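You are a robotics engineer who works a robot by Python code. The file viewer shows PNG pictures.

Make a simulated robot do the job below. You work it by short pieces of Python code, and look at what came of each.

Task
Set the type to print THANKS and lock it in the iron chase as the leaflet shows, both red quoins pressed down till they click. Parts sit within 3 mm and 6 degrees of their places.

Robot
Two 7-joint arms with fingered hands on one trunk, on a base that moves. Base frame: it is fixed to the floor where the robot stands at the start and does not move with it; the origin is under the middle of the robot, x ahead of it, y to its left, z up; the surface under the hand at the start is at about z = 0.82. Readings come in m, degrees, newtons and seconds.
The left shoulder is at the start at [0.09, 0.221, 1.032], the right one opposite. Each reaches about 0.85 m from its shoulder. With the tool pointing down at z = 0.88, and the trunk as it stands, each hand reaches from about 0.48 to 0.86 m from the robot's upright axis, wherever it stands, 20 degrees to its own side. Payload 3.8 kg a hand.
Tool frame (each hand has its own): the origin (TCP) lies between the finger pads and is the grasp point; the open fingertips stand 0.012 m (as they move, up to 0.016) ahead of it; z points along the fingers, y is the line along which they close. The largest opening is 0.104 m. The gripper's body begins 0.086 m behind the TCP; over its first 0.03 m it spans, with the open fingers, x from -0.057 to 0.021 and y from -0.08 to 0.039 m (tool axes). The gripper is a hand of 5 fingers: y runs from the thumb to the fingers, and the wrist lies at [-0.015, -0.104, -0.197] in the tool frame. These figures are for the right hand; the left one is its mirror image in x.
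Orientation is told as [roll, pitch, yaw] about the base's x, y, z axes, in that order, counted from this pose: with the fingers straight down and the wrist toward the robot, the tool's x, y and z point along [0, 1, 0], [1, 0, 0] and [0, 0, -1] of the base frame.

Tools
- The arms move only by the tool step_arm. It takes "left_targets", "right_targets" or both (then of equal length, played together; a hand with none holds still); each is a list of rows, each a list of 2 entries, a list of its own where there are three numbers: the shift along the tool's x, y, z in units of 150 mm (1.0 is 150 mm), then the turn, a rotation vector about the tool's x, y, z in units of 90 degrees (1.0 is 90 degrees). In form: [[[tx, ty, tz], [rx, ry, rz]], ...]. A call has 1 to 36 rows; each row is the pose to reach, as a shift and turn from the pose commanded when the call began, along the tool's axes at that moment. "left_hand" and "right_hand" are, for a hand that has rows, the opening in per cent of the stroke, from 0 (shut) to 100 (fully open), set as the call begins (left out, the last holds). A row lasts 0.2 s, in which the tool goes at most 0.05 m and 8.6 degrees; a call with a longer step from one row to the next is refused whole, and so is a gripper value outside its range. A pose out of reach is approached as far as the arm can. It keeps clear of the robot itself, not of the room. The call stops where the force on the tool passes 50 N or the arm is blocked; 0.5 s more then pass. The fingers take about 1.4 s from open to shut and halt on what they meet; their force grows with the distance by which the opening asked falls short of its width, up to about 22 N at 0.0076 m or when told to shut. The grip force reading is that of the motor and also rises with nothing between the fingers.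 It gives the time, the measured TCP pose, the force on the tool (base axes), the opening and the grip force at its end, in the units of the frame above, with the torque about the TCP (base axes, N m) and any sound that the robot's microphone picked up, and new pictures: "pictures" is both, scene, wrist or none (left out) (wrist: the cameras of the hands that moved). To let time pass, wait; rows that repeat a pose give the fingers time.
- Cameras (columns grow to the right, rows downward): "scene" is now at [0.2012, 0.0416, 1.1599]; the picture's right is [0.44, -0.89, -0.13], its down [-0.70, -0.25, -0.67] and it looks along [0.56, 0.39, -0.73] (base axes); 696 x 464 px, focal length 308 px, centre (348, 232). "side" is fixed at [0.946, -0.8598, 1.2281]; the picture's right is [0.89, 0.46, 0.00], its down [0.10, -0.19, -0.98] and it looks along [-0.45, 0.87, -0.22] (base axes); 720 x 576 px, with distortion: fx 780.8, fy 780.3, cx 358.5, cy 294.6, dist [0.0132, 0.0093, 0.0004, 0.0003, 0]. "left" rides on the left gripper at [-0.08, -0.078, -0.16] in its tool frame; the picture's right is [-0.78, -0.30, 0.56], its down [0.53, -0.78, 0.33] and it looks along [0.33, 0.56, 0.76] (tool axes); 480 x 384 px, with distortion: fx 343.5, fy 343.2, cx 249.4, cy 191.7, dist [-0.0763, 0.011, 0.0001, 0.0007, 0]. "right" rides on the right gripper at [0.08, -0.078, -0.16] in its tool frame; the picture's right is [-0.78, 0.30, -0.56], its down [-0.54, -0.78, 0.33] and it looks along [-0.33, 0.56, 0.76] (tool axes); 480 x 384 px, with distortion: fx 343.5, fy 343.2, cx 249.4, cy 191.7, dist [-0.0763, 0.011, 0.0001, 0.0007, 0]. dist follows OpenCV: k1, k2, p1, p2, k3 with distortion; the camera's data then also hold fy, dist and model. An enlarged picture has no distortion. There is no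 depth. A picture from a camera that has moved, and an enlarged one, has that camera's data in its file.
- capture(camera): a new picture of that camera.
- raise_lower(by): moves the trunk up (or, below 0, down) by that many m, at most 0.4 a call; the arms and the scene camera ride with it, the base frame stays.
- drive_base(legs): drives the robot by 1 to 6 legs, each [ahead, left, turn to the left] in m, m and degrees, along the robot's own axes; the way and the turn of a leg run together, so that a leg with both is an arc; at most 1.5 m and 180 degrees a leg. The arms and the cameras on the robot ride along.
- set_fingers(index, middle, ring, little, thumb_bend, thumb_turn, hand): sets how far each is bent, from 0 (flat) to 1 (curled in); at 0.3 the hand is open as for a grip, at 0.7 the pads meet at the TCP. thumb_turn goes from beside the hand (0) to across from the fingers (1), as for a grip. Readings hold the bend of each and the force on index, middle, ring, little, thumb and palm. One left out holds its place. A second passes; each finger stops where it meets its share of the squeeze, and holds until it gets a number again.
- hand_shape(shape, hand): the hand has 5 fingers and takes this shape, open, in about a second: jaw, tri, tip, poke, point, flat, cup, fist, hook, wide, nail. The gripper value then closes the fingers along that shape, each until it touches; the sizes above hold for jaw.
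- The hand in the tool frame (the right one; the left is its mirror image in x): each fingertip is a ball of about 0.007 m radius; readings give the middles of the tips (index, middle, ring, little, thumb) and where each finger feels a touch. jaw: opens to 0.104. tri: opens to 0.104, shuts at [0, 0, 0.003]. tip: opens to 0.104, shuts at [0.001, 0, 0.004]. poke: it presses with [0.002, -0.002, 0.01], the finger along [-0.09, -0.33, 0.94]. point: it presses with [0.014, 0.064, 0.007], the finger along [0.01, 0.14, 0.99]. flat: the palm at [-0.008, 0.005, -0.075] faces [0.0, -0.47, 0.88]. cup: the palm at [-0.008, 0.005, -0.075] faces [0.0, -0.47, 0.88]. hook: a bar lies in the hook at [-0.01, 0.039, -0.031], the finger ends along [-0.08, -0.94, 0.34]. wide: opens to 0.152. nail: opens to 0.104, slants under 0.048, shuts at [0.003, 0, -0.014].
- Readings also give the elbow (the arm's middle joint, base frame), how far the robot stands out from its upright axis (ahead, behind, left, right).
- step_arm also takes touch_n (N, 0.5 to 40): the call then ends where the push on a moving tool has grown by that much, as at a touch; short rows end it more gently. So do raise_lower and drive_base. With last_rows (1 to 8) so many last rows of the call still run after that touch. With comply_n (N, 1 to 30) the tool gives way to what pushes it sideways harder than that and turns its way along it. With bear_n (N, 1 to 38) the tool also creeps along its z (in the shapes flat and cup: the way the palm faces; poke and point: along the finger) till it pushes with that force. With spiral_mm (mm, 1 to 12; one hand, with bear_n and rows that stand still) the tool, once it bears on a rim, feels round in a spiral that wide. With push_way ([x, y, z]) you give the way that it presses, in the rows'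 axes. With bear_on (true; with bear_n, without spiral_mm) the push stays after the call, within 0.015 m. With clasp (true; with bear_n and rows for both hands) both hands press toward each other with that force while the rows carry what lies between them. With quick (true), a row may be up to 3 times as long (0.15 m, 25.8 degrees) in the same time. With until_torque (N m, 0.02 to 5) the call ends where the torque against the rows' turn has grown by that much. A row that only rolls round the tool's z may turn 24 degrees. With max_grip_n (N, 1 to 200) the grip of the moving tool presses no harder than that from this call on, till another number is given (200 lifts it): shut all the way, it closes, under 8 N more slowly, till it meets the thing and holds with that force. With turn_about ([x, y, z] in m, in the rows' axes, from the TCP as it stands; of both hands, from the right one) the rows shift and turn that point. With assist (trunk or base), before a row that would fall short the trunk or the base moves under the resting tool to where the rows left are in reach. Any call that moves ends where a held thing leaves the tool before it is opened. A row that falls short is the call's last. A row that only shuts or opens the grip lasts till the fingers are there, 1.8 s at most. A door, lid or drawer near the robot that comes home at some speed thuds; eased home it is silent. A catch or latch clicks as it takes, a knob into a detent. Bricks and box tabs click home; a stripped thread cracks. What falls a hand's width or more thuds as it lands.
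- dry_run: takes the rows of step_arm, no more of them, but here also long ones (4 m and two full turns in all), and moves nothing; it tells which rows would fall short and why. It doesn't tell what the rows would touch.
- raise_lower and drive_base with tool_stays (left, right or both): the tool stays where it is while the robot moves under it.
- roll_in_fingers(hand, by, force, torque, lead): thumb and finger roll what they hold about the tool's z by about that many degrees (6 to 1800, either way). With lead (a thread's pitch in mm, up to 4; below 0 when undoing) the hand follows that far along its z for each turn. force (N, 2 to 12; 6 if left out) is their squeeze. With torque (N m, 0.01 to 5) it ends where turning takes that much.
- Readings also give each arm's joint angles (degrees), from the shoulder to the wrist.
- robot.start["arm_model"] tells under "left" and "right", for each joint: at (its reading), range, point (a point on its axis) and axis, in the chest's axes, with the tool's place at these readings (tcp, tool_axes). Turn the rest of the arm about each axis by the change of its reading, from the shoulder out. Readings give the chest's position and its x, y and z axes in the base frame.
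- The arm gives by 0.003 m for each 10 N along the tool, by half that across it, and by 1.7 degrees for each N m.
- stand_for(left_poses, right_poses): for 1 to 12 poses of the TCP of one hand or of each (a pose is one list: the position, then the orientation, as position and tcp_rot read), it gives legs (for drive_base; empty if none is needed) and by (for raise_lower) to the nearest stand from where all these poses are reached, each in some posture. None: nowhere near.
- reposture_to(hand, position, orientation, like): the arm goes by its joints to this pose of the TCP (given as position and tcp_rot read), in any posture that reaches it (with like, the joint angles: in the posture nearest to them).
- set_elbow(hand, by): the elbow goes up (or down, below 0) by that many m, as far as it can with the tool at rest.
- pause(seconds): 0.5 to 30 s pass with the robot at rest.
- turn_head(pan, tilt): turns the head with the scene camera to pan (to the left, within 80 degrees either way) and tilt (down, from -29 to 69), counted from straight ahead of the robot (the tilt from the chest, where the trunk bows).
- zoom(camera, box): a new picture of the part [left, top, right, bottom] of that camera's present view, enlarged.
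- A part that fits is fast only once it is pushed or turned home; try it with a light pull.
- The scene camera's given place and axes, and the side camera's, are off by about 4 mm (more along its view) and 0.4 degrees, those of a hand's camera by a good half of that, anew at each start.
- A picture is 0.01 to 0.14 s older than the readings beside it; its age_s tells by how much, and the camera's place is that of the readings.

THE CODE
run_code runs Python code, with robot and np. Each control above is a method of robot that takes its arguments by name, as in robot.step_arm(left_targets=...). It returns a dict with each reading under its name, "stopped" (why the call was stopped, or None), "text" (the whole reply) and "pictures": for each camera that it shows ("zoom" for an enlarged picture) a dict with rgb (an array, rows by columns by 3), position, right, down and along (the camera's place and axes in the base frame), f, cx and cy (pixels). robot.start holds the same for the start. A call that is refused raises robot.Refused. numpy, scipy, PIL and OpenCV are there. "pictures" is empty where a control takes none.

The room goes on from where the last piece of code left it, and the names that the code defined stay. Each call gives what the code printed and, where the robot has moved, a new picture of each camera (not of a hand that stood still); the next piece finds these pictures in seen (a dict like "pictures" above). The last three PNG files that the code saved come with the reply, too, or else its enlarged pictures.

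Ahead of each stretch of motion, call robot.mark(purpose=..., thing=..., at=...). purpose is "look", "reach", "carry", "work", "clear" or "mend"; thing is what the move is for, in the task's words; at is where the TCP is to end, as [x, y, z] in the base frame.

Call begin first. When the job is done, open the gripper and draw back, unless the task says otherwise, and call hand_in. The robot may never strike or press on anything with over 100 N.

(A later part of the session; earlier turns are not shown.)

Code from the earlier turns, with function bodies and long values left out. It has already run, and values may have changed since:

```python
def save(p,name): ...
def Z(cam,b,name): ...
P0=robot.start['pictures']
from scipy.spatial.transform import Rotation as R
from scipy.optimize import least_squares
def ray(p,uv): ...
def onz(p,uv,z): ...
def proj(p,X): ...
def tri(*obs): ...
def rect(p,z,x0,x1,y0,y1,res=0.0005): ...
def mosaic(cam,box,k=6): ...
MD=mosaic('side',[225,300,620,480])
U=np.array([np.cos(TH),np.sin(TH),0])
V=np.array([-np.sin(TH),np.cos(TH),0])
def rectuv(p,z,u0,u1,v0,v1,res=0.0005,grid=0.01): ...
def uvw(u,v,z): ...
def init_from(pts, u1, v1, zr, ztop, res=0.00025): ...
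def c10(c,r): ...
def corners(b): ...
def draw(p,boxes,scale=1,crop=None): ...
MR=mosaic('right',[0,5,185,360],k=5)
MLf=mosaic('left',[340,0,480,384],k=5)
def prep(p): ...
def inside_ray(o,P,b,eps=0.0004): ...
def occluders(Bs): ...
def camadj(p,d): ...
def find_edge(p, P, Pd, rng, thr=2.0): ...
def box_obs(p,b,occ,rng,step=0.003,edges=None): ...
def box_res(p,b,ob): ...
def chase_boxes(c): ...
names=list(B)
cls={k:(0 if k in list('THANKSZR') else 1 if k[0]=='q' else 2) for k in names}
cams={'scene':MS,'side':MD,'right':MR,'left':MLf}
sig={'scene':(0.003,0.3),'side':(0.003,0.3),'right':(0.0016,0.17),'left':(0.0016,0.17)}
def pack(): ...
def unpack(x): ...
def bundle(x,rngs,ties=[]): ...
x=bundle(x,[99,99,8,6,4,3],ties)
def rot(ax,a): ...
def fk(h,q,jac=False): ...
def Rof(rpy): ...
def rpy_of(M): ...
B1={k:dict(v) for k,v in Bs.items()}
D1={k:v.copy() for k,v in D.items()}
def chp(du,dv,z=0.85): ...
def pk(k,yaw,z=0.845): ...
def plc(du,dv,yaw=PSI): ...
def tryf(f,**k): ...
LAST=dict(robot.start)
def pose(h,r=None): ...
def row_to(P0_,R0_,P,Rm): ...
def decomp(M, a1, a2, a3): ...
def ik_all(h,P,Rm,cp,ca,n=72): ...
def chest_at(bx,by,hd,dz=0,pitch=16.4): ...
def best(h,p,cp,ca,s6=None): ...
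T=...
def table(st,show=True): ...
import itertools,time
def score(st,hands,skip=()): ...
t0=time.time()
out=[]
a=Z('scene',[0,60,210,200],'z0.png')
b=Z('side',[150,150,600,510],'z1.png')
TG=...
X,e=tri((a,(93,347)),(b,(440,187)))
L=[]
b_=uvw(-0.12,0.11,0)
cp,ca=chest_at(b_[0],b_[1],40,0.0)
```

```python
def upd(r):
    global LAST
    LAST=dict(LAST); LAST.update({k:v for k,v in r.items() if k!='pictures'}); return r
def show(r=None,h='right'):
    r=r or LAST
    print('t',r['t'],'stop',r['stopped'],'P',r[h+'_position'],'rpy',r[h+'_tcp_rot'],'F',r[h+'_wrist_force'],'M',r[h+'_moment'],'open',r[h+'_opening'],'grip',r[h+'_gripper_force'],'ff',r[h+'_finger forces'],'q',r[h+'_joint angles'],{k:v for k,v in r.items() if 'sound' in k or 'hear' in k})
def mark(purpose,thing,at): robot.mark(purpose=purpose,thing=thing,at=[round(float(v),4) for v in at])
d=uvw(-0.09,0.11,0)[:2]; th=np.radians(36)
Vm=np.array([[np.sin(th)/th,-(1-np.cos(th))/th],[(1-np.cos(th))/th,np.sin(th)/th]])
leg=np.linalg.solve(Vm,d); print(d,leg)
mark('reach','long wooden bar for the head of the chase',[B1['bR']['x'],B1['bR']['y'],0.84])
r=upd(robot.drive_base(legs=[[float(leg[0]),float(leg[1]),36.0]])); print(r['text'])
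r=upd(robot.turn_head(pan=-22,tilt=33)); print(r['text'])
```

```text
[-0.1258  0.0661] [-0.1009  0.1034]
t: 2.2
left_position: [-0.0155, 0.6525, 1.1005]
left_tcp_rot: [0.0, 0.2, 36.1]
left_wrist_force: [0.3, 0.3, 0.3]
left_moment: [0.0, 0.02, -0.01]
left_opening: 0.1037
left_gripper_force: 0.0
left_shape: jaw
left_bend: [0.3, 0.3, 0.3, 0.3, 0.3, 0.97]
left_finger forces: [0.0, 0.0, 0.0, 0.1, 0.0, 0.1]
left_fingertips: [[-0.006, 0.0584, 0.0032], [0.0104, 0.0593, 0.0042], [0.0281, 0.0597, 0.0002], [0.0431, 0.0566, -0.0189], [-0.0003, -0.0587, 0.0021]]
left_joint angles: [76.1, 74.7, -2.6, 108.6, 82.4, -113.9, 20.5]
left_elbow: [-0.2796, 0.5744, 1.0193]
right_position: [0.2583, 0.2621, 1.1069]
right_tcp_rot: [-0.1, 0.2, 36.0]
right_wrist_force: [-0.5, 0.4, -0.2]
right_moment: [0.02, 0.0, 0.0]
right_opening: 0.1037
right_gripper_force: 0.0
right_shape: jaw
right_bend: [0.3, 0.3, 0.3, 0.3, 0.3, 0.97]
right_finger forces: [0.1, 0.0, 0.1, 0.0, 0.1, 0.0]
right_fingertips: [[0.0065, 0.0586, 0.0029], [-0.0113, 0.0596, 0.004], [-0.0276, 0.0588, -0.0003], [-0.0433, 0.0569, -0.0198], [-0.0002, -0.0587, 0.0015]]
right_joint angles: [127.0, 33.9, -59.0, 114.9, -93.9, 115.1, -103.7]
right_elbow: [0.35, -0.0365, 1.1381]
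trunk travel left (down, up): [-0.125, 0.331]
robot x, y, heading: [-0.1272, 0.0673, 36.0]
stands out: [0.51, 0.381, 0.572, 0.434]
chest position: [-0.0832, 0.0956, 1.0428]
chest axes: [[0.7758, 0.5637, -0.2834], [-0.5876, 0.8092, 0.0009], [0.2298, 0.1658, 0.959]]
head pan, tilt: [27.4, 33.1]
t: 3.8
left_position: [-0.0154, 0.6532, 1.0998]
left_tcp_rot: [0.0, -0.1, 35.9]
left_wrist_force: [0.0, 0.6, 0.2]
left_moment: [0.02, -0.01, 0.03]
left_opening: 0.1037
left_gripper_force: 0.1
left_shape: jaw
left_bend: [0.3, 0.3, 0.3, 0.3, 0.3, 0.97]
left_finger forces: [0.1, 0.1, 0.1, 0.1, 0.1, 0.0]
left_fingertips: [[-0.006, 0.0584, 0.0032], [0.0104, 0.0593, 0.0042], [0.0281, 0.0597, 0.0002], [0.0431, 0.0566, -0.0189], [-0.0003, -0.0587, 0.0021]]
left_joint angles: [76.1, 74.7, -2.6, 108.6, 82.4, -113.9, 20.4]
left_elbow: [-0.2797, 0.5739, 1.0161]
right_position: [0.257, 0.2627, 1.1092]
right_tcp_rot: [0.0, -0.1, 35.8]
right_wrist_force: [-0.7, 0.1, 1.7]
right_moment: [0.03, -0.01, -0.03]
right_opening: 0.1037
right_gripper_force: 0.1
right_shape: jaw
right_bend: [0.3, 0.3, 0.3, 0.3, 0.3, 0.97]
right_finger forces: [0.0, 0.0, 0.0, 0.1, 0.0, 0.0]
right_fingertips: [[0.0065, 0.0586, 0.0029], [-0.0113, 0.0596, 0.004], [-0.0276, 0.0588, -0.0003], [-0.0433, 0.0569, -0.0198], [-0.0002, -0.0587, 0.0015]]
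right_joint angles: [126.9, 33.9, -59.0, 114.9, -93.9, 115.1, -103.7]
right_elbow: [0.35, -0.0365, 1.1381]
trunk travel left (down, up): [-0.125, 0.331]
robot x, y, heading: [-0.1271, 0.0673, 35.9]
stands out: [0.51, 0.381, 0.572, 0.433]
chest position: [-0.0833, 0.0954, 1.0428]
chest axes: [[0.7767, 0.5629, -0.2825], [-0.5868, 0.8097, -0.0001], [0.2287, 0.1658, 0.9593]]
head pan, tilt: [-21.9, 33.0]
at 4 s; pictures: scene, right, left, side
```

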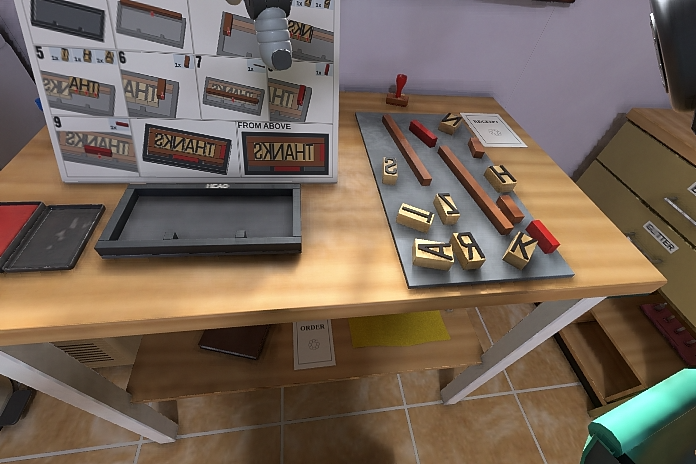

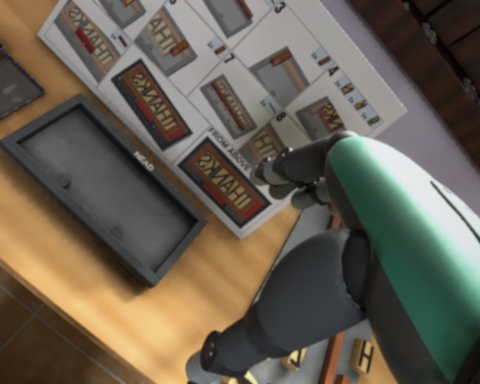

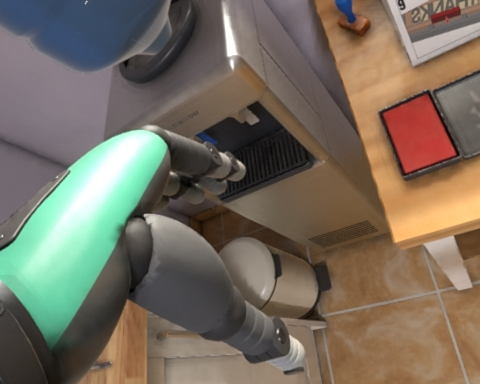

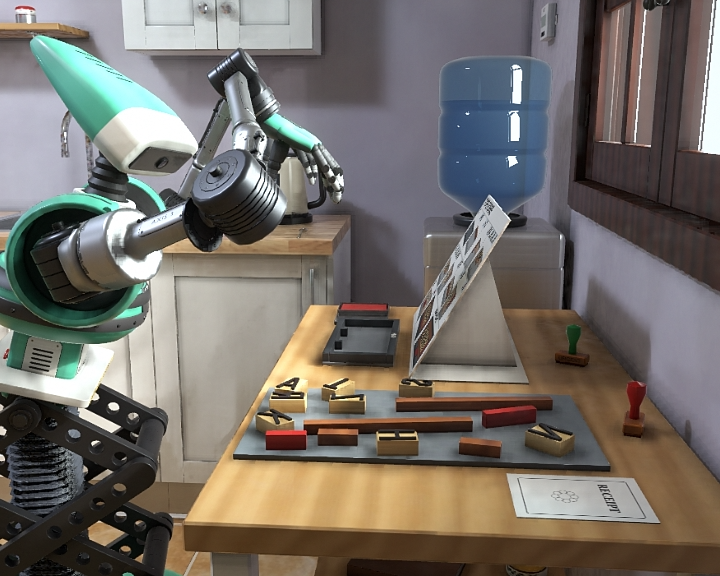

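```python
MS2=mosaic('scene',[85,105,570,295]); MR2=mosaic('right',[0,85,215,295],k=5)
views={'s0':('scene',MS),'d0':('side',MD),'r0':('right',MR),'l0':('left',MLf),'s1':('scene',MS2),'r1':('right',MR2)}
only={'l0':('cH','bL','q2'),'r1':('cH','cF','cL','cR','lL','lR')}
def axes(p): return np.stack([p['right'],p['down'],p['along']],1)
def cam_local(p,m,d=np.zeros(6)):
    A=axes(p); return camadj(p,np.r_[A@m[:3],A@m[3:]]+d)
mounts=['scene','side','right','left']
n0=5*len(names)+15
M0={c:np.r_[axes(cams[c]).T@D1[c][:3],axes(cams[c]).T@D1[c][3:]] for c in mounts}
X2=np.r_[x[:n0],np.concatenate([M0[c] for c in mounts]),np.zeros(6*len(views))]
def unpack2(x):
    n=len(names); g=x[5*n:5*n+4]
    Bs={k:dict(zip(('x','y','yaw','L','W'),x[5*i:5*i+5]),z0=g[0],h=g[1+cls[k]]) for i,k in enumerate(names)}
    ch=x[5*n+4:5*n+15]; Bs.update(chase_boxes(ch))
    M=dict(zip(mounts,x[n0:n0+24].reshape(-1,6))); Dv=dict(zip(views,x[n0+24:].reshape(-1,6)))
    return Bs,ch,M,Dv,{v:cam_local(p,M[c],Dv[v]) for v,(c,p) in views.items()}
for c,p in views.values(): prep(p)
def ch_edges(k):
    return [0,2,4,6] if k in('cL','cR') else [0,1,2,4,5,6,9,10] if k in('lL','lR') else None
def bundle2(x,rngs,new=()):
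    for rng in rngs:
        Bs,ch,M,Dv,Pc=unpack2(x); occ=occluders(Bs); obs={}
        for v in views:
            for k,b in Bs.items():
                if v in only and k not in only[v]: continue
                o=box_obs(Pc[v],b,occ,rng if v in new else 3,edges=ch_edges(k))
                if len(o): obs[v,k]=o
        def res(x):
            Bs,ch,M,Dv,Pc=unpack2(x)
            r=np.concatenate([box_res(Pc[v],Bs[k],o)/(max(0.8,rng/4) if v in new else 0.8) for (v,k),o in obs.items()])
            r=np.sign(r)*np.sqrt(np.log1p(r**2))*0.5
            pr=[np.r_[M[c][:3]/sig[c][0],np.degrees(M[c][3:])/sig[c][1]] for c in mounts]+[np.r_[Dv[v][:3]/0.0007,np.degrees(Dv[v][3:])/0.08] for v in views]
            return np.r_[r,np.concatenate(pr)]
        x=least_squares(res,x,x_scale='jac',max_nfev=10).x
    return x
Bs,ch,M,Dv,Pc=unpack2(X2)
draw(Pc['r1'],Bs.values()).save('z0.png'); draw(Pc['s1'],Bs.values(),0.6).save('z1.png')
```

```text
at 4 s; pictures: z0.png, z1.png
```

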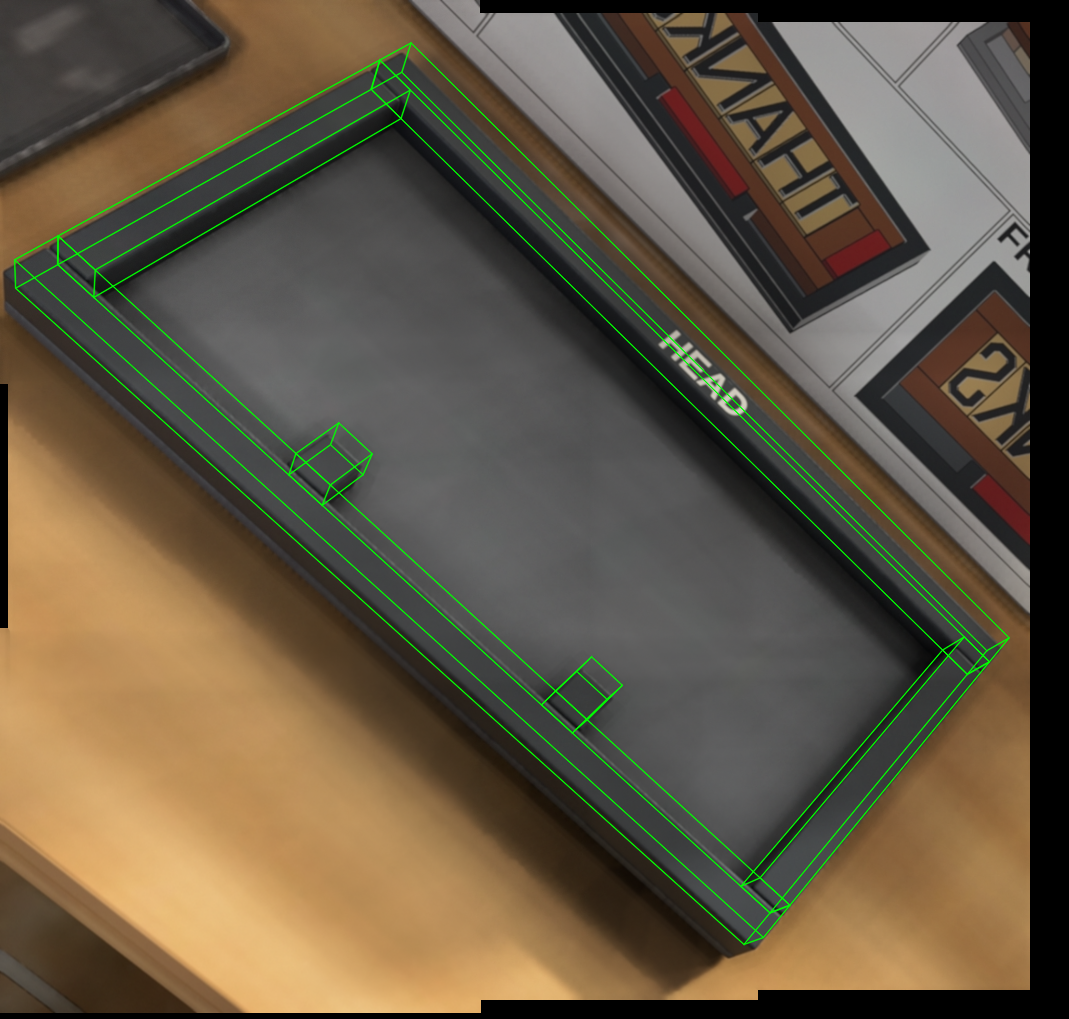

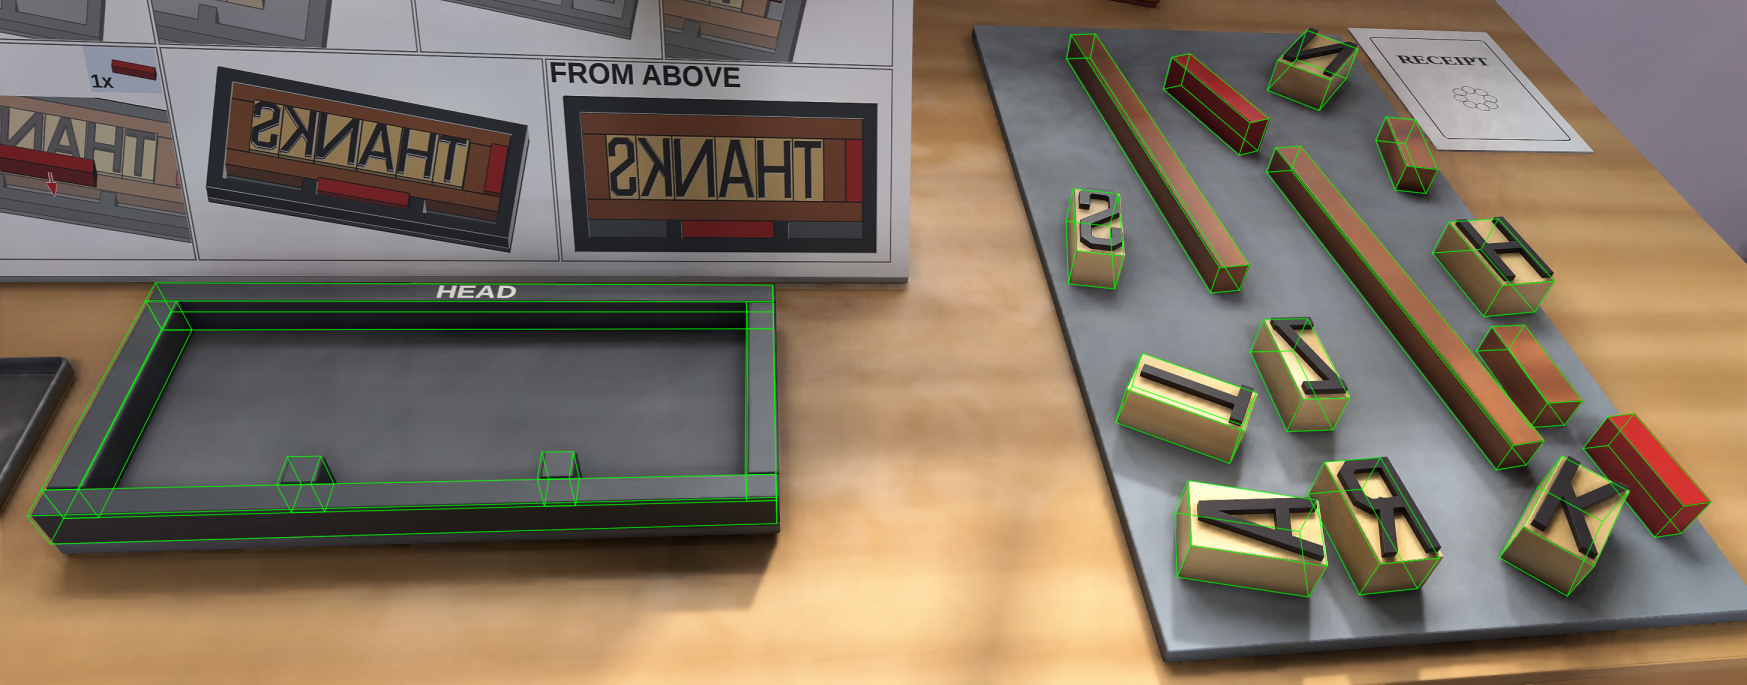

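```python
cH=corners(Bs['cH']); cF=corners(Bs['cF'])
pts=np.array([cH[6],cH[5],cF[7],cF[4]]); print(proj(Pc['r1'],pts))
tgt=proj(Pc['r1'],pts)+np.array([[-8,10],[-9,8],[-10,11],[-11,8]])
iv=list(views).index('r1')
sol=least_squares(lambda d: np.r_[(proj(cam_local(MR2,M['right'],d),pts)-tgt).ravel(),d[:3]/0.003,np.degrees(d[3:])/0.3],np.zeros(6))
X2[n0+24+6*iv:n0+30+6*iv]=sol.x
X2=bundle2(X2,[7,5,4,3,3],new=('s1','r1'))
def report():
    global Bs,ch,M,Dv,Pc
    Bs,ch,M,Dv,Pc=unpack2(X2)
    for k,b in Bs.items():
        if k in names: print(k,{a:round(float(v),4) for a,v in b.items()})
    print(ch)
    for c in M: print(c,M[c][:3]*1000,np.degrees(M[c][3:]))
    for c in Dv: print(c,Dv[c][:3]*1000,np.degrees(Dv[c][3:]))
report()
draw(Pc['r1'],Bs.values()).save('z0.png')
def chest(r=None):
    r=r or LAST; return np.array(r['chest position']),np.array(r['chest axes']).T
cp,ca=chest()
tp=[Bs['bR']['x'],Bs['bR']['y'],0.95,0,0,120.3]
Q,el,mg=ik_all('right',np.array(tp[:3]),Rof(tp[3:]),cp,ca)
for q,e,m in zip(Q,el,mg.min(1)):
    if m>8 and q[5]<0: print(np.round(q),np.round(e,2),int(m))
```

```text
[[ 411.0805   42.9618]
 [1009.136   637.8857]
 [  14.6452  259.8214]
 [ 763.4579  937.5144]]
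T {'x': 0.4132, 'y': 0.1131, 'yaw': -97.6359, 'L': 0.0506, 'W': 0.025, 'z0': 0.8267, 'h': 0.0198}
A {'x': 0.3503, 'y': 0.0813, 'yaw': 98.5694, 'L': 0.0506, 'W': 0.032, 'z0': 0.8267, 'h': 0.0198}
K {'x': 0.4023, 'y': -0.0439, 'yaw': 157.1419, 'L': 0.0506, 'W': 0.0278, 'z0': 0.8267, 'h': 0.0198}
H {'x': 0.5723, 'y': -0.026, 'yaw': 28.2558, 'L': 0.0507, 'W': 0.0299, 'z0': 0.8267, 'h': 0.0198}
Z {'x': 0.4529, 'y': 0.0671, 'yaw': 23.0845, 'L': 0.0507, 'W': 0.0215, 'z0': 0.8267, 'h': 0.0198}
R {'x': 0.3743, 'y': 0.0343, 'yaw': 25.7919, 'L': 0.0506, 'W': 0.025, 'z0': 0.8267, 'h': 0.0198}
N {'x': 0.7395, 'y': 0.0717, 'yaw': -17.8503, 'L': 0.0505, 'W': 0.034, 'z0': 0.8267, 'h': 0.0198}
S {'x': 0.5157, 'y': 0.1711, 'yaw': 11.9563, 'L': 0.0506, 'W': 0.0227, 'z0': 0.8267, 'h': 0.0198}
q1 {'x': 0.444, 'y': -0.0815, 'yaw': 28.4042, 'L': 0.0503, 'W': 0.0136, 'z0': 0.8267, 'h': 0.0206}
q2 {'x': 0.671, 'y': 0.1268, 'yaw': 43.2112, 'L': 0.0745, 'W': 0.0137, 'z0': 0.8267, 'h': 0.0206}
w1 {'x': 0.4948, 'y': -0.0382, 'yaw': 25.0487, 'L': 0.0505, 'W': 0.0177, 'z0': 0.8267, 'h': 0.0156}
w2 {'x': 0.6673, 'y': 0.0149, 'yaw': 12.4155, 'L': 0.0506, 'W': 0.0177, 'z0': 0.8267, 'h': 0.0156}
bL {'x': 0.6098, 'y': 0.1574, 'yaw': 29.4291, 'L': 0.2239, 'W': 0.0157, 'z0': 0.8267, 'h': 0.0156}
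bR {'x': 0.5355, 'y': 0.0264, 'yaw': 30.398, 'L': 0.224, 'W': 0.0157, 'z0': 0.8267, 'h': 0.0156}
[ 0.3152  0.3934 21.6888  0.2488  0.1218  0.0113  0.8421  0.0156  0.0766  0.0115  0.0133]
scene [ 2.1439 -1.1449 -1.815 ] [ 0.247  -0.4626  0.0558]
side [-0.909  -2.4997 -2.3256] [ 0.0894  0.185  -0.0293]
right [-0.1021 -0.7548  3.4607] [0.1297 0.1045 0.0507]
left [ 0.701   0.9254 -2.6579] [-0.1272  0.0632 -0.1187]
s0 [ 0.228  -0.1814 -0.0704] [ 0.0192 -0.0099  0.0073]
d0 [ 0.0037 -0.1061  0.1602] [ 0.0078 -0.0019 -0.0123]
r0 [-0.2754  0.026  -0.6361] [-0.0103  0.0476  0.005 ]
l0 [-0.4603 -0.1793  0.2537] [-0.0172  0.0206  0.031 ]
s1 [-0.184   0.1298  0.1313] [0.0137 0.0036 0.0096]
r1 [0.6969 0.3149 0.1688] [ 0.0562 -0.0653 -0.0052]
[-16. 118.  26.  72. 152. -88. -90.] [ 0.31 -0.21  1.14] 11
[-19. 115.  33.  72. 148. -89. -87.] [ 0.31 -0.21  1.13] 16
[-24. 113.  41.  72. 144. -91. -85.] [ 0.31 -0.21  1.12] 20
[-30. 111.  51.  72. 140. -93. -83.] [ 0.32 -0.22  1.1 ] 22
[-38. 109.  62.  72. 136. -95. -81.] [ 0.32 -0.22  1.09] 20
[-47. 108.  74.  72. 132. -97. -79.] [ 0.32 -0.22  1.08] 18
[-57. 107.  88.  72. 128. -99. -77.] [ 0.33 -0.22  1.06] 9
[ 145.    3.  122.   72. -115. -107. -141.] [0.29 0.05 1.2 ] 8
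[ 147.    4.  125.   72. -119. -104. -140.] [0.29 0.04 1.21] 10
[ 150.    6.  129.   72. -123. -102. -139.] [0.29 0.02 1.22] 13
[ 152.    8.  133.   72. -127.  -99. -137.] [0.29 0.01 1.22] 14
[ 154.   10.  136.   72. -131.  -97. -135.] [ 0.29 -0.    1.23] 10
[ 156.   67. -139.   72.  144.  -91.  -85.] [ 0.31 -0.21  1.12] 8
[ 150.   69. -129.   72.  140.  -93.  -83.] [ 0.32 -0.22  1.1 ] 17
[ 142.   71. -118.   72.  136.  -95.  -81.] [ 0.32 -0.22  1.09] 20
[ 133.   72. -106.   72.  132.  -97.  -79.] [ 0.32 -0.22  1.08] 18
[123.  73. -92.  72. 128. -99. -77.] [ 0.33 -0.22  1.06] 16
[ 113.   72.  -78.   72.  124. -101.  -75.] [ 0.33 -0.21  1.05] 14
[ 103.   71.  -65.   72.  120. -103.  -74.] [ 0.33 -0.21  1.04] 11
[  95.   70.  -54.   72.  116. -106.  -73.] [ 0.33 -0.2   1.02] 9
at 4 s; pictures: z0.png
```

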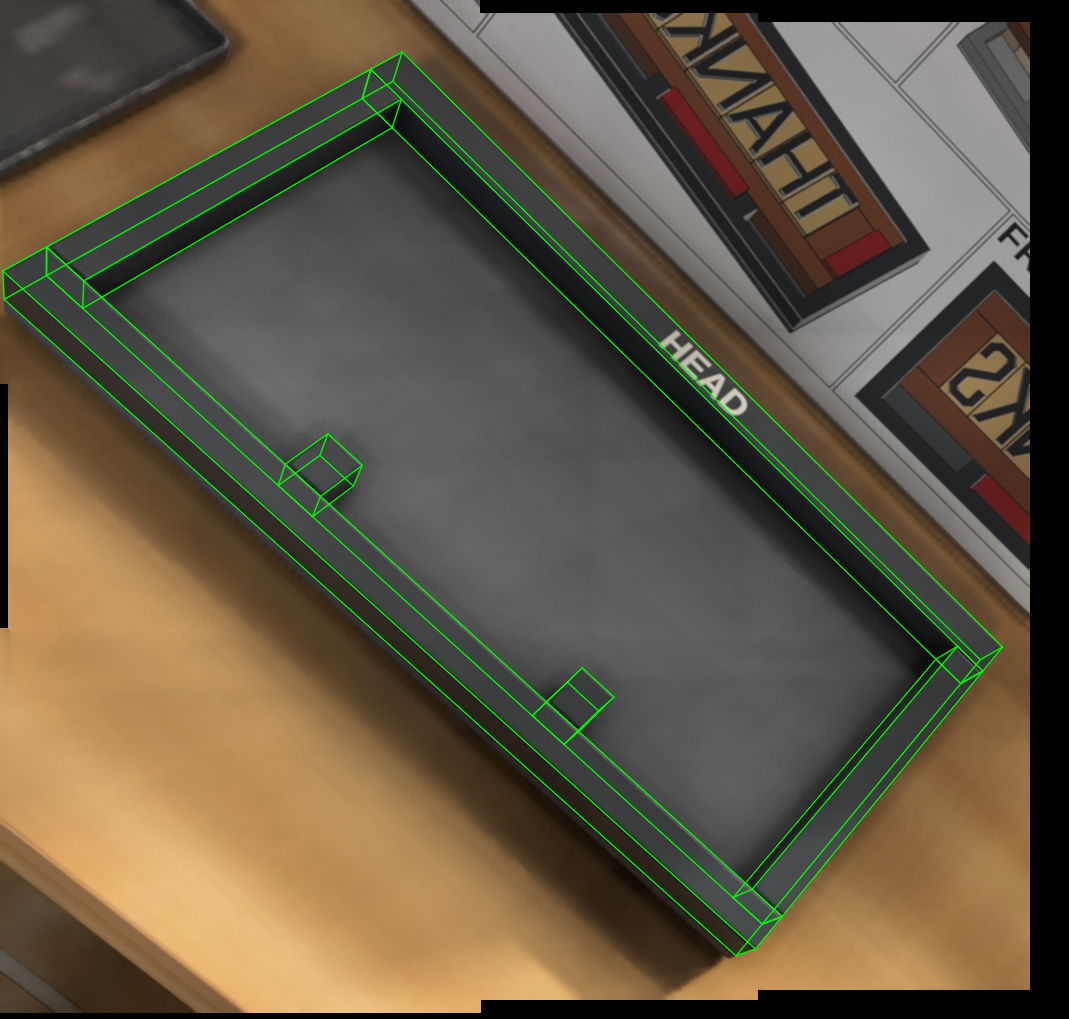

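```python
q0=np.array(LAST['right_joint angles'])
def uvz(P): return np.array([P@U,P@V,P[2]])
def simj(q0,q1,n=11):
    for s in np.linspace(0,1,n):
        P,Rt,ax,pt=fk('right',q0+(q1-q0)*s,True); P=ca@P+cp; Rt=ca@Rt
        print(round(s,1),'tcp uvz',uvz(P),'wrist',uvz(ca@pt[5]+cp),'z axis',Rt[:,2])
simj(q0,np.array([133,72,-106,72,132,-97,-79.]))
print(uvz(MS2['position']),uvz(np.array([0.4626,0.257,0.8169])),uvz(np.array([0.6023,0.3101,1.0843])))
```

```text
0.0 tcp uvz [0.3392 0.1401 1.1076] wrist [0.2411 0.1022 1.305 ] z axis [-0.0005 -0.0017 -1.    ]
0.1 tcp uvz [0.2899 0.1928 1.1021] wrist [0.286  0.0924 1.302 ] z axis [-0.4654  0.0423 -0.8841]
0.2 tcp uvz [0.2546 0.2347 1.1592] wrist [0.3308 0.0751 1.2962] z axis [-0.8573  0.1323 -0.4975]
0.3 tcp uvz [0.2805 0.2515 1.2612] wrist [0.3741 0.0501 1.2874] z axis [-0.9565  0.2798  0.0821]
0.4 tcp uvz [0.3833 0.2243 1.3556] wrist [0.4147 0.0178 1.2756] z axis [-0.6537  0.4244  0.6264]
0.5 tcp uvz [0.5316 0.1455 1.3862] wrist [ 0.451  -0.0213  1.2608] z axis [-0.0472  0.4714  0.8806]
0.6 tcp uvz [0.6641 0.0322 1.3276] wrist [ 0.482  -0.0664  1.2431] z axis [0.5899 0.3741 0.7156]
0.7 tcp uvz [ 0.7258 -0.0783  1.2009] wrist [ 0.5065 -0.1166  1.2223] z axis [0.9609 0.1823 0.2081]
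0.8 tcp uvz [ 0.6995 -0.1513  1.062 ] wrist [ 0.5236 -0.1707  1.1988] z axis [ 0.9154  0.0101 -0.4023]
0.9 tcp uvz [ 0.61   -0.1785  0.9685] wrist [ 0.5326 -0.2273  1.1727] z axis [ 0.5198 -0.0525 -0.8526]
1.0 tcp uvz [ 0.5015 -0.184   0.9472] wrist [ 0.5331 -0.2851  1.1442] z axis [-0.012  -0.0071 -0.9999]
[0.1164 0.1232 1.1589] [0.5262 0.0558 0.8169] [0.6756 0.0501 1.0843]
at 4 s; pictures: none, as the robot has not moved
```

```python
def pick_ik(P,rpy,ez=1.10,near=None):
    cp,ca=chest(); Q,el,mg=ik_all('right',np.array(P),Rof(rpy),cp,ca,144)
    ok=(Q[:,5]<0)&(Q[:,0]>40)&(Q[:,2]<0)&(Q[:,4]>0)&(mg.min(1)>3)
    sc=np.where(ok,mg.min(1),-99); i=sc.argmax(); return Q[i],el[i],sc[i]
Pt=uvw(0.47,-0.18,1.04); q,e,m=pick_ik(Pt,[0,0,100]); print(q,e,m)
mark('reach','long wooden bar for the head of the chase',[Bs['bR']['x'],Bs['bR']['y'],0.84])
r=tryf(robot.reposture_to,hand='right',position=[float(v) for v in Pt],orientation=[0,0,100],like=[float(v) for v in q])
if r: upd(r)
```

```text
[ 147.699    78.8073 -103.5838   83.382   126.1702  -95.6641  -49.8855] [ 0.2975 -0.2487  1.0826] 19.335939910866344
t: 9.1
left_position: [-0.0153, 0.6531, 1.0997]
left_tcp_rot: [0.0, -0.1, 35.9]
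left_wrist_force: [0.1, -1.0, -1.1]
left_moment: [0.01, -0.03, -0.02]
left_opening: 0.1037
left_gripper_force: 0.1
left_shape: jaw
left_bend: [0.3, 0.3, 0.3, 0.3, 0.3, 0.97]
left_finger forces: [0.0, 0.0, 0.0, 0.1, 0.1, 0.0]
left_fingertips: [[-0.006, 0.0584, 0.0032], [0.0104, 0.0593, 0.0042], [0.0281, 0.0597, 0.0002], [0.0431, 0.0566, -0.0189], [-0.0003, -0.0587, 0.0021]]
left_joint angles: [77.1, 74.8, -3.3, 108.4, 82.6, -114.0, 20.5]
left_elbow: [-0.2818, 0.572, 1.0183]
right_position: [0.5032, 0.0168, 1.0393]
right_tcp_rot: [0.2, 0.0, 99.9]
right_wrist_force: [-0.5, -1.3, -1.1]
right_moment: [0.01, 0.01, 0.02]
right_opening: 0.104
right_gripper_force: 0.0
right_shape: jaw
right_bend: [0.3, 0.3, 0.3, 0.3, 0.3, 0.97]
right_finger forces: [0.0, 0.0, 0.1, 0.0, 0.0, 0.0]
right_fingertips: [[0.0065, 0.0586, 0.0029], [-0.0113, 0.0596, 0.004], [-0.0281, 0.0596, 0.0], [-0.0433, 0.0569, -0.0198], [-0.0002, -0.0587, 0.0015]]
right_joint angles: [141.9, 79.1, -96.4, 83.1, 124.9, -96.9, -49.3]
right_elbow: [0.2988, -0.2447, 1.0739]
trunk travel left (down, up): [-0.125, 0.331]
robot x, y, heading: [-0.1271, 0.0673, 35.9]
stands out: [0.555, 0.381, 0.572, 0.564]
chest position: [-0.0833, 0.0966, 1.0421]
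chest axes: [[0.7762, 0.5625, -0.2848], [-0.5868, 0.8097, 0.0], [0.2306, 0.1671, 0.9586]]
head pan, tilt: [-21.9, 33.0]
at 9 s; pictures: scene, right, side
```

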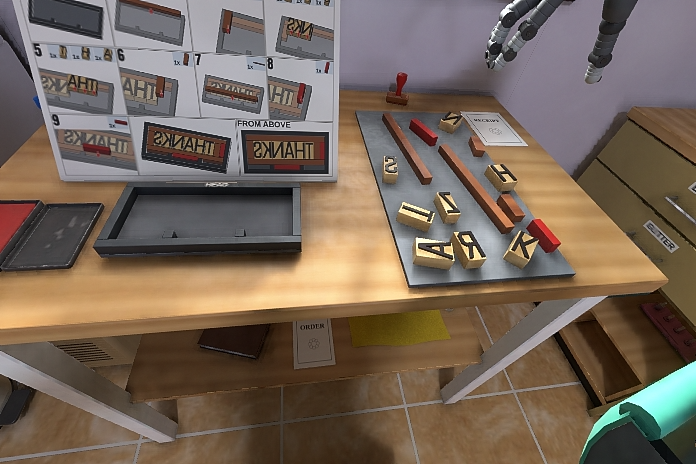

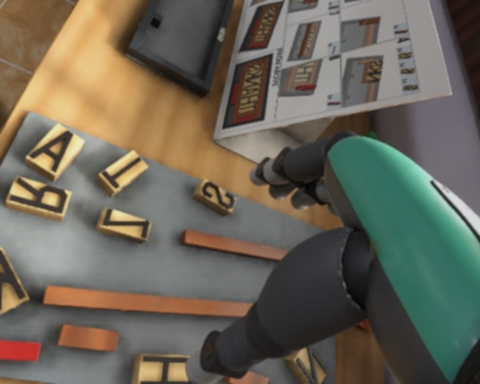

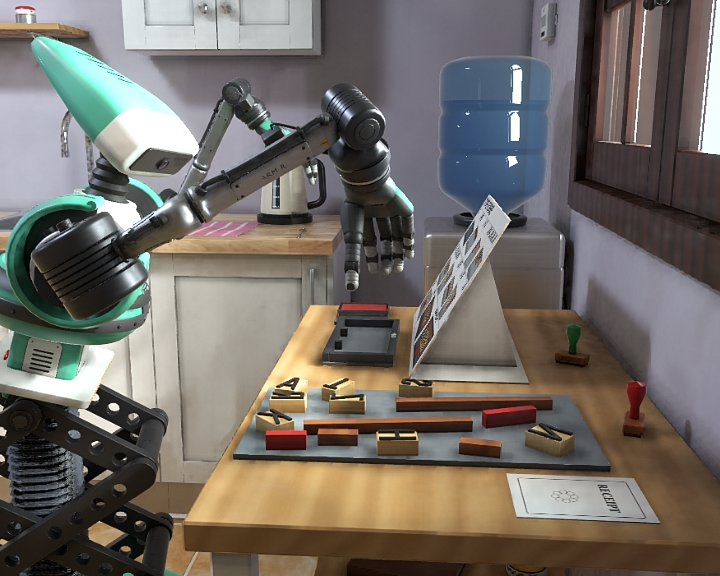

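```python
from scipy.spatial.transform import Slerp
CMD=[Pt.copy(),Rof([0,0,100])]
LOG=[]
def rows_for(path):
    return [row_to(CMD[0],CMD[1],P,Rm) for P,Rm in path]
def line(P,Rm,v=0.04,w=7.5,start=None,ease=True,n=None):
    P0_,R0_=start or CMD; P=np.array(P,float)
    ang=np.degrees(R.from_matrix(R0_.T@Rm).magnitude()); k=1.3 if ease else 1
    n=n or max(1,int(np.ceil(k*max(np.linalg.norm(P-P0_)/v,ang/w))))
    t=np.arange(1,n+1)/n
    if ease: t=t-0.28*np.sin(2*np.pi*t)/(2*np.pi)
    rv=R.from_matrix(R0_.T@Rm).as_rotvec()
    return [(P0_+(P-P0_)*s,R0_@R.from_rotvec(rv*s).as_matrix()) for s in t]
def arc(P,Rm,up=0.05,down=0.03,zmin=None,via=None,v=0.045,w=8.0,v0=0.012,v1=0.012):
    # one flowing path: straight up, across with the turn, straight down
    P0_,R0_=CMD; P=np.array(P,float); rv=R.from_matrix(R0_.T@Rm).as_rotvec()
    zt=max(P0_[2]+up,P[2]+down,zmin or 0); s=np.linspace(0,1,600)
    sm=lambda t:(lambda c:c*c*(3-2*c))(np.clip(t,0,1))
    a0=0.10 if up>0 else 0; a1=0.90 if down>0 else 1
    h=sm((s-a0)/(a1-a0)); xy=P0_[:2]+np.outer(h,P[:2]-P0_[:2])
    if via is not None: xy=xy+np.outer(4*h*(1-h),np.array(via)[:2])
    z=P0_[2]+(zt-P0_[2])*np.sin(np.clip(s/0.3,0,1)*np.pi/2)+(P[2]-zt)*(1-np.cos(np.clip((s-(0.7 if up>0 else 0.0))/(0.3 if up>0 else 1.0),0,1)*np.pi/2))
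    X=np.c_[xy,z]; ds=np.linalg.norm(np.diff(X,axis=0),axis=1); S=np.r_[0,np.cumsum(ds)][1:]
    vl=np.minimum(v,np.minimum(v0+0.7*S,v1+0.6*(S[-1]-S)))
    dt=np.maximum(ds/vl,np.degrees(np.linalg.norm(rv))*np.diff(h)/w); Tt=np.r_[0,np.cumsum(dt)]
    n=int(np.ceil(Tt[-1])); si=np.interp(np.arange(1,n+1)/n*Tt[-1],Tt,np.arange(len(s)))
    return [(np.array([np.interp(i,np.arange(len(s)),X[:,k]) for k in range(3)]),R0_@R.from_rotvec(rv*np.interp(i,np.arange(len(s)),h)).as_matrix()) for i in si]
def dry(path):
    t=robot.dry_run(right_targets=rows_for(path))['text']; return t.split('\n')[0]
def run(path,hand=None,check=True,**kw):
    global CMD
    if check:
        t=dry(path)
        if 'every row is in reach' not in t: raise RuntimeError(t)
    if hand is not None: kw['right_hand']=float(hand)
    r=upd(robot.step_arm(right_targets=rows_for(path),**kw))
    if r['stopped']:
        CMD=list(pose('right')); print('STOPPED:',r['stopped'])
    else: CMD=[path[-1][0].copy(),path[-1][1].copy()]
    extra=[l for l in r['text'].split('\n') if not l.startswith(('left_','right_','t:','trunk','robot x','stands','chest','head pan'))]
    LOG.append((CMD[0].copy(),CMD[1].copy(),dict(LAST)))
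    P,Rm=pose('right')
    print(f"t {r['t']} cmd {CMD[0]} {np.round(rpy_of(CMD[1]),1)} err mm {np.round((P-CMD[0])*1000,1)} {np.round(R.from_matrix(Rm@CMD[1].T).as_rotvec(degrees=True),1)} F {r['right_wrist_force']} M {r['right_moment']} open {r['right_opening']} grip {r['right_gripper_force']} ff {r['right_finger forces']}",extra or '')
    return r
def hold(n=1): return [(CMD[0].copy(),CMD[1].copy())]*n
def tips(): return np.array(LAST['right_fingertips'])
W={k:dict(v) for k,v in Bs.items()}; ZS=W['bR']['z0']
r=upd(robot.hand_shape(shape='tri',hand='right')); print(r['right_fingertips'],r['right_bend'])
b=W['bR']; yaw=b['yaw']+90
path=arc([b['x'],b['y'],ZS+0.05],Rof([0,0,yaw]),up=0,down=0.03,v0=0.03)
print(len(path)); r=run(path,hand=34); print(tips(),r['right_joint angles'])
```

```text
[[0.008, 0.0577, 0.0029], [-0.0092, 0.0589, 0.0039], [-0.0256, -0.0077, -0.052], [-0.0357, -0.0089, -0.0558], [-0.0002, -0.0587, 0.0015]] [0.31, 0.3, 0.93, 0.93, 0.3, 0.97]
6
t 12.1 cmd [0.5355 0.0264 0.8767] [  0.    0.  120.4] err mm [ 0.5 -0.6 -1. ] [ 0.  -0.2  0. ] F [-0.3, -1.0, -0.5] M [0.03, -0.03, -0.01] open 0.0369 grip 0.0 ff [0.1, 0.1, 0.0, 0.1, 0.1, 0.0] ["right joints allow a turn about the tool's z of: [240.0, -90.0]"]
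[[ 0.0086  0.0241  0.0038]
 [-0.0088  0.0252  0.0029]
 [-0.025  -0.007  -0.0547]
 [-0.0373 -0.0078 -0.0614]
 [-0.0001 -0.0256  0.0034]] [120.9, 75.6, -101.5, 75.9, 129.5, -89.3, -83.6]
at 12 s; pictures: scene, right, side
```

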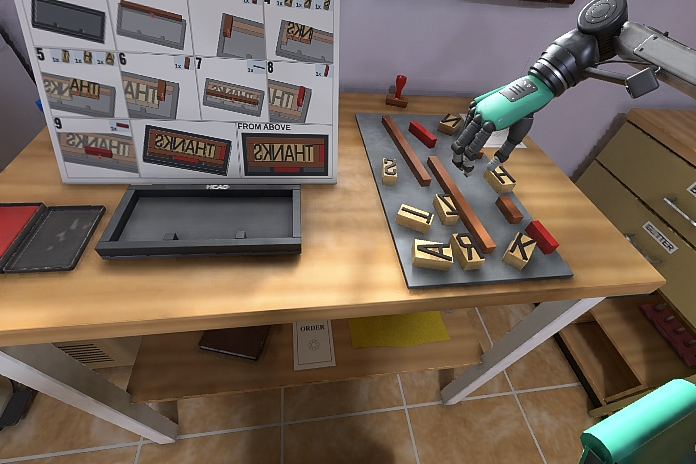

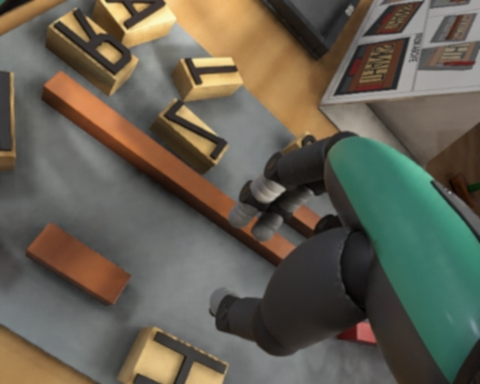

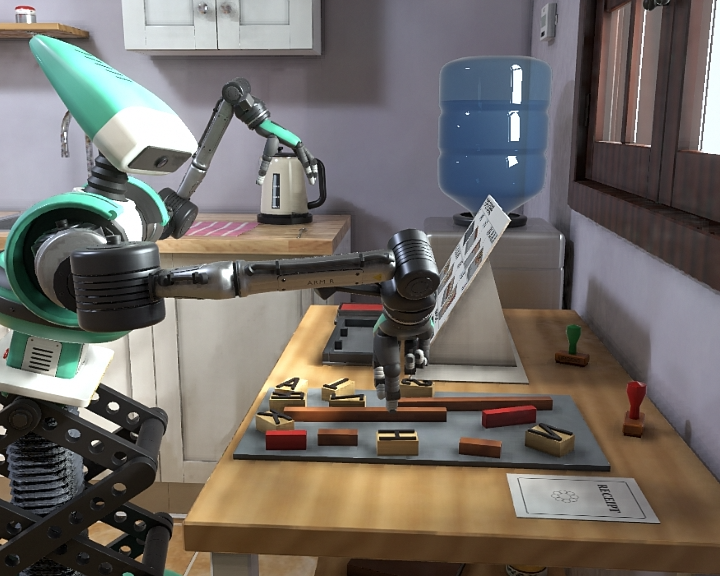

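```python
print(LAST['text'][-700:])
CHB=chase_boxes(ch); W.update(CHB)
def register(p,mount,keys,rngs=(12,8,5,3,3),Wd=None,sp=0.0012,sa=0.15,d0=None,quiet=False):
    Wd=Wd or W; d=np.zeros(6) if d0 is None else d0.copy(); occ=occluders(Wd); prep(p)
    for rng in rngs:
        q=cam_local(p,M[mount],d); obs={k:box_obs(q,Wd[k],occ,rng,edges=ch_edges(k)) for k in keys}; obs={k:o for k,o in obs.items() if len(o)}
        def res(d):
            q=cam_local(p,M[mount],d); r=np.concatenate([box_res(q,Wd[k],o) for k,o in obs.items()])/max(0.8,rng/4)
            return np.r_[np.sign(r)*np.sqrt(np.log1p(r**2))*0.5,d[:3]/sp,np.degrees(d[3:])/sa]
        d=least_squares(res,d,x_scale='jac',max_nfev=10).x
    q=cam_local(p,M[mount],d); r=np.concatenate([box_res(q,Wd[k],o) for k,o in obs.items()])
    if not quiet: print('reg',mount,np.round(d[:3]*1000,1),np.round(np.degrees(d[3:]),2),'n',len(r),'med',np.round(np.median(np.abs(r)),2))
    q['d']=d; return q
def refit(k,vs,rngs=(10,6,4,3),free=('x','y','yaw'),quiet=False):
    b=dict(W[k]); 
    for rng in rngs:
        occ=occluders(dict(W,**{k:b})); obs=[(q,box_obs(q,b,occ,rng)) for q in vs]; obs=[(q,o) for q,o in obs if len(o)]
        def res(v):
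            bb=dict(b,**dict(zip(free,v))); r=np.concatenate([box_res(q,bb,o) for q,o in obs])/max(0.8,rng/4)
            return np.sign(r)*np.sqrt(np.log1p(r**2))
        b.update(zip(free,least_squares(res,[b[a] for a in free],x_scale='jac',max_nfev=15).x))
    r=np.concatenate([box_res(q,b,o) for q,o in obs])
    if not quiet: print(k,'moved mm',np.round([(b[a]-W[k][a])*(1000 if a!='yaw' else 1) for a in free],2),'n',len(r),'med',np.round(np.median(np.abs(r)),2))
    W[k]=b; return b
SIDE=Pc['d0']
def side_view(box=[225,300,620,480]): return prep(cam_local(mosaic('side',box),M['side'],Dv['d0']))
vs=mosaic('scene',[85,105,570,295]); vr=mosaic('right',[0,0,340,384],k=4); vd=side_view()
vs=register(vs,'scene',['cH','cF','cL','cR','T','A','R','Z','S','K','q1','w1'])
vr=register(vr,'right',['T','A','R','Z','w1','H','K'],rngs=(20,14,8,5,3))
draw(vs,W.values(),0.9,[1500,0,2900,1150]).save('z0.png'); draw(vr,W.values(),0.7).save('z1.png'); draw(vd,W.values(),0.7).save('z2.png')
```

```text
.57, 0.95, 0.96, 0.55, 1.0]
right_finger forces: [0.1, 0.1, 0.0, 0.1, 0.1, 0.0]
right_fingertips: [[0.0086, 0.0241, 0.0038], [-0.0088, 0.0252, 0.0029], [-0.025, -0.007, -0.0547], [-0.0373, -0.0078, -0.0614], [-0.0001, -0.0256, 0.0034]]
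right_joint angles: [120.9, 75.6, -101.5, 75.9, 129.5, -89.3, -83.6]
right_elbow: [0.3171, -0.2241, 1.0527]
right joints allow a turn about the tool's z of: [240.0, -90.0]
trunk travel left (down, up): [-0.125, 0.331]
robot x, y, heading: [-0.1271, 0.0673, 35.9]
stands out: [0.576, 0.381, 0.573, 0.577]
chest position: [-0.0846, 0.0969, 1.044]
chest axes: [[0.7771, 0.5632, -0.2811], [-0.5868, 0.8097, 0.0], [0.2276, 0.1649, 0.9597]]
head pan, tilt: [-21.9, 33.0]
reg scene [-0.2  0.2  0.1] [ 0.01 -0.01  0.01] n 731 med 0.39
reg right [ 1.9 -0.2  0.4] [-0.09 -0.16 -0.04] n 359 med 0.63
at 12 s; pictures: z0.png, z1.png, z2.png
```

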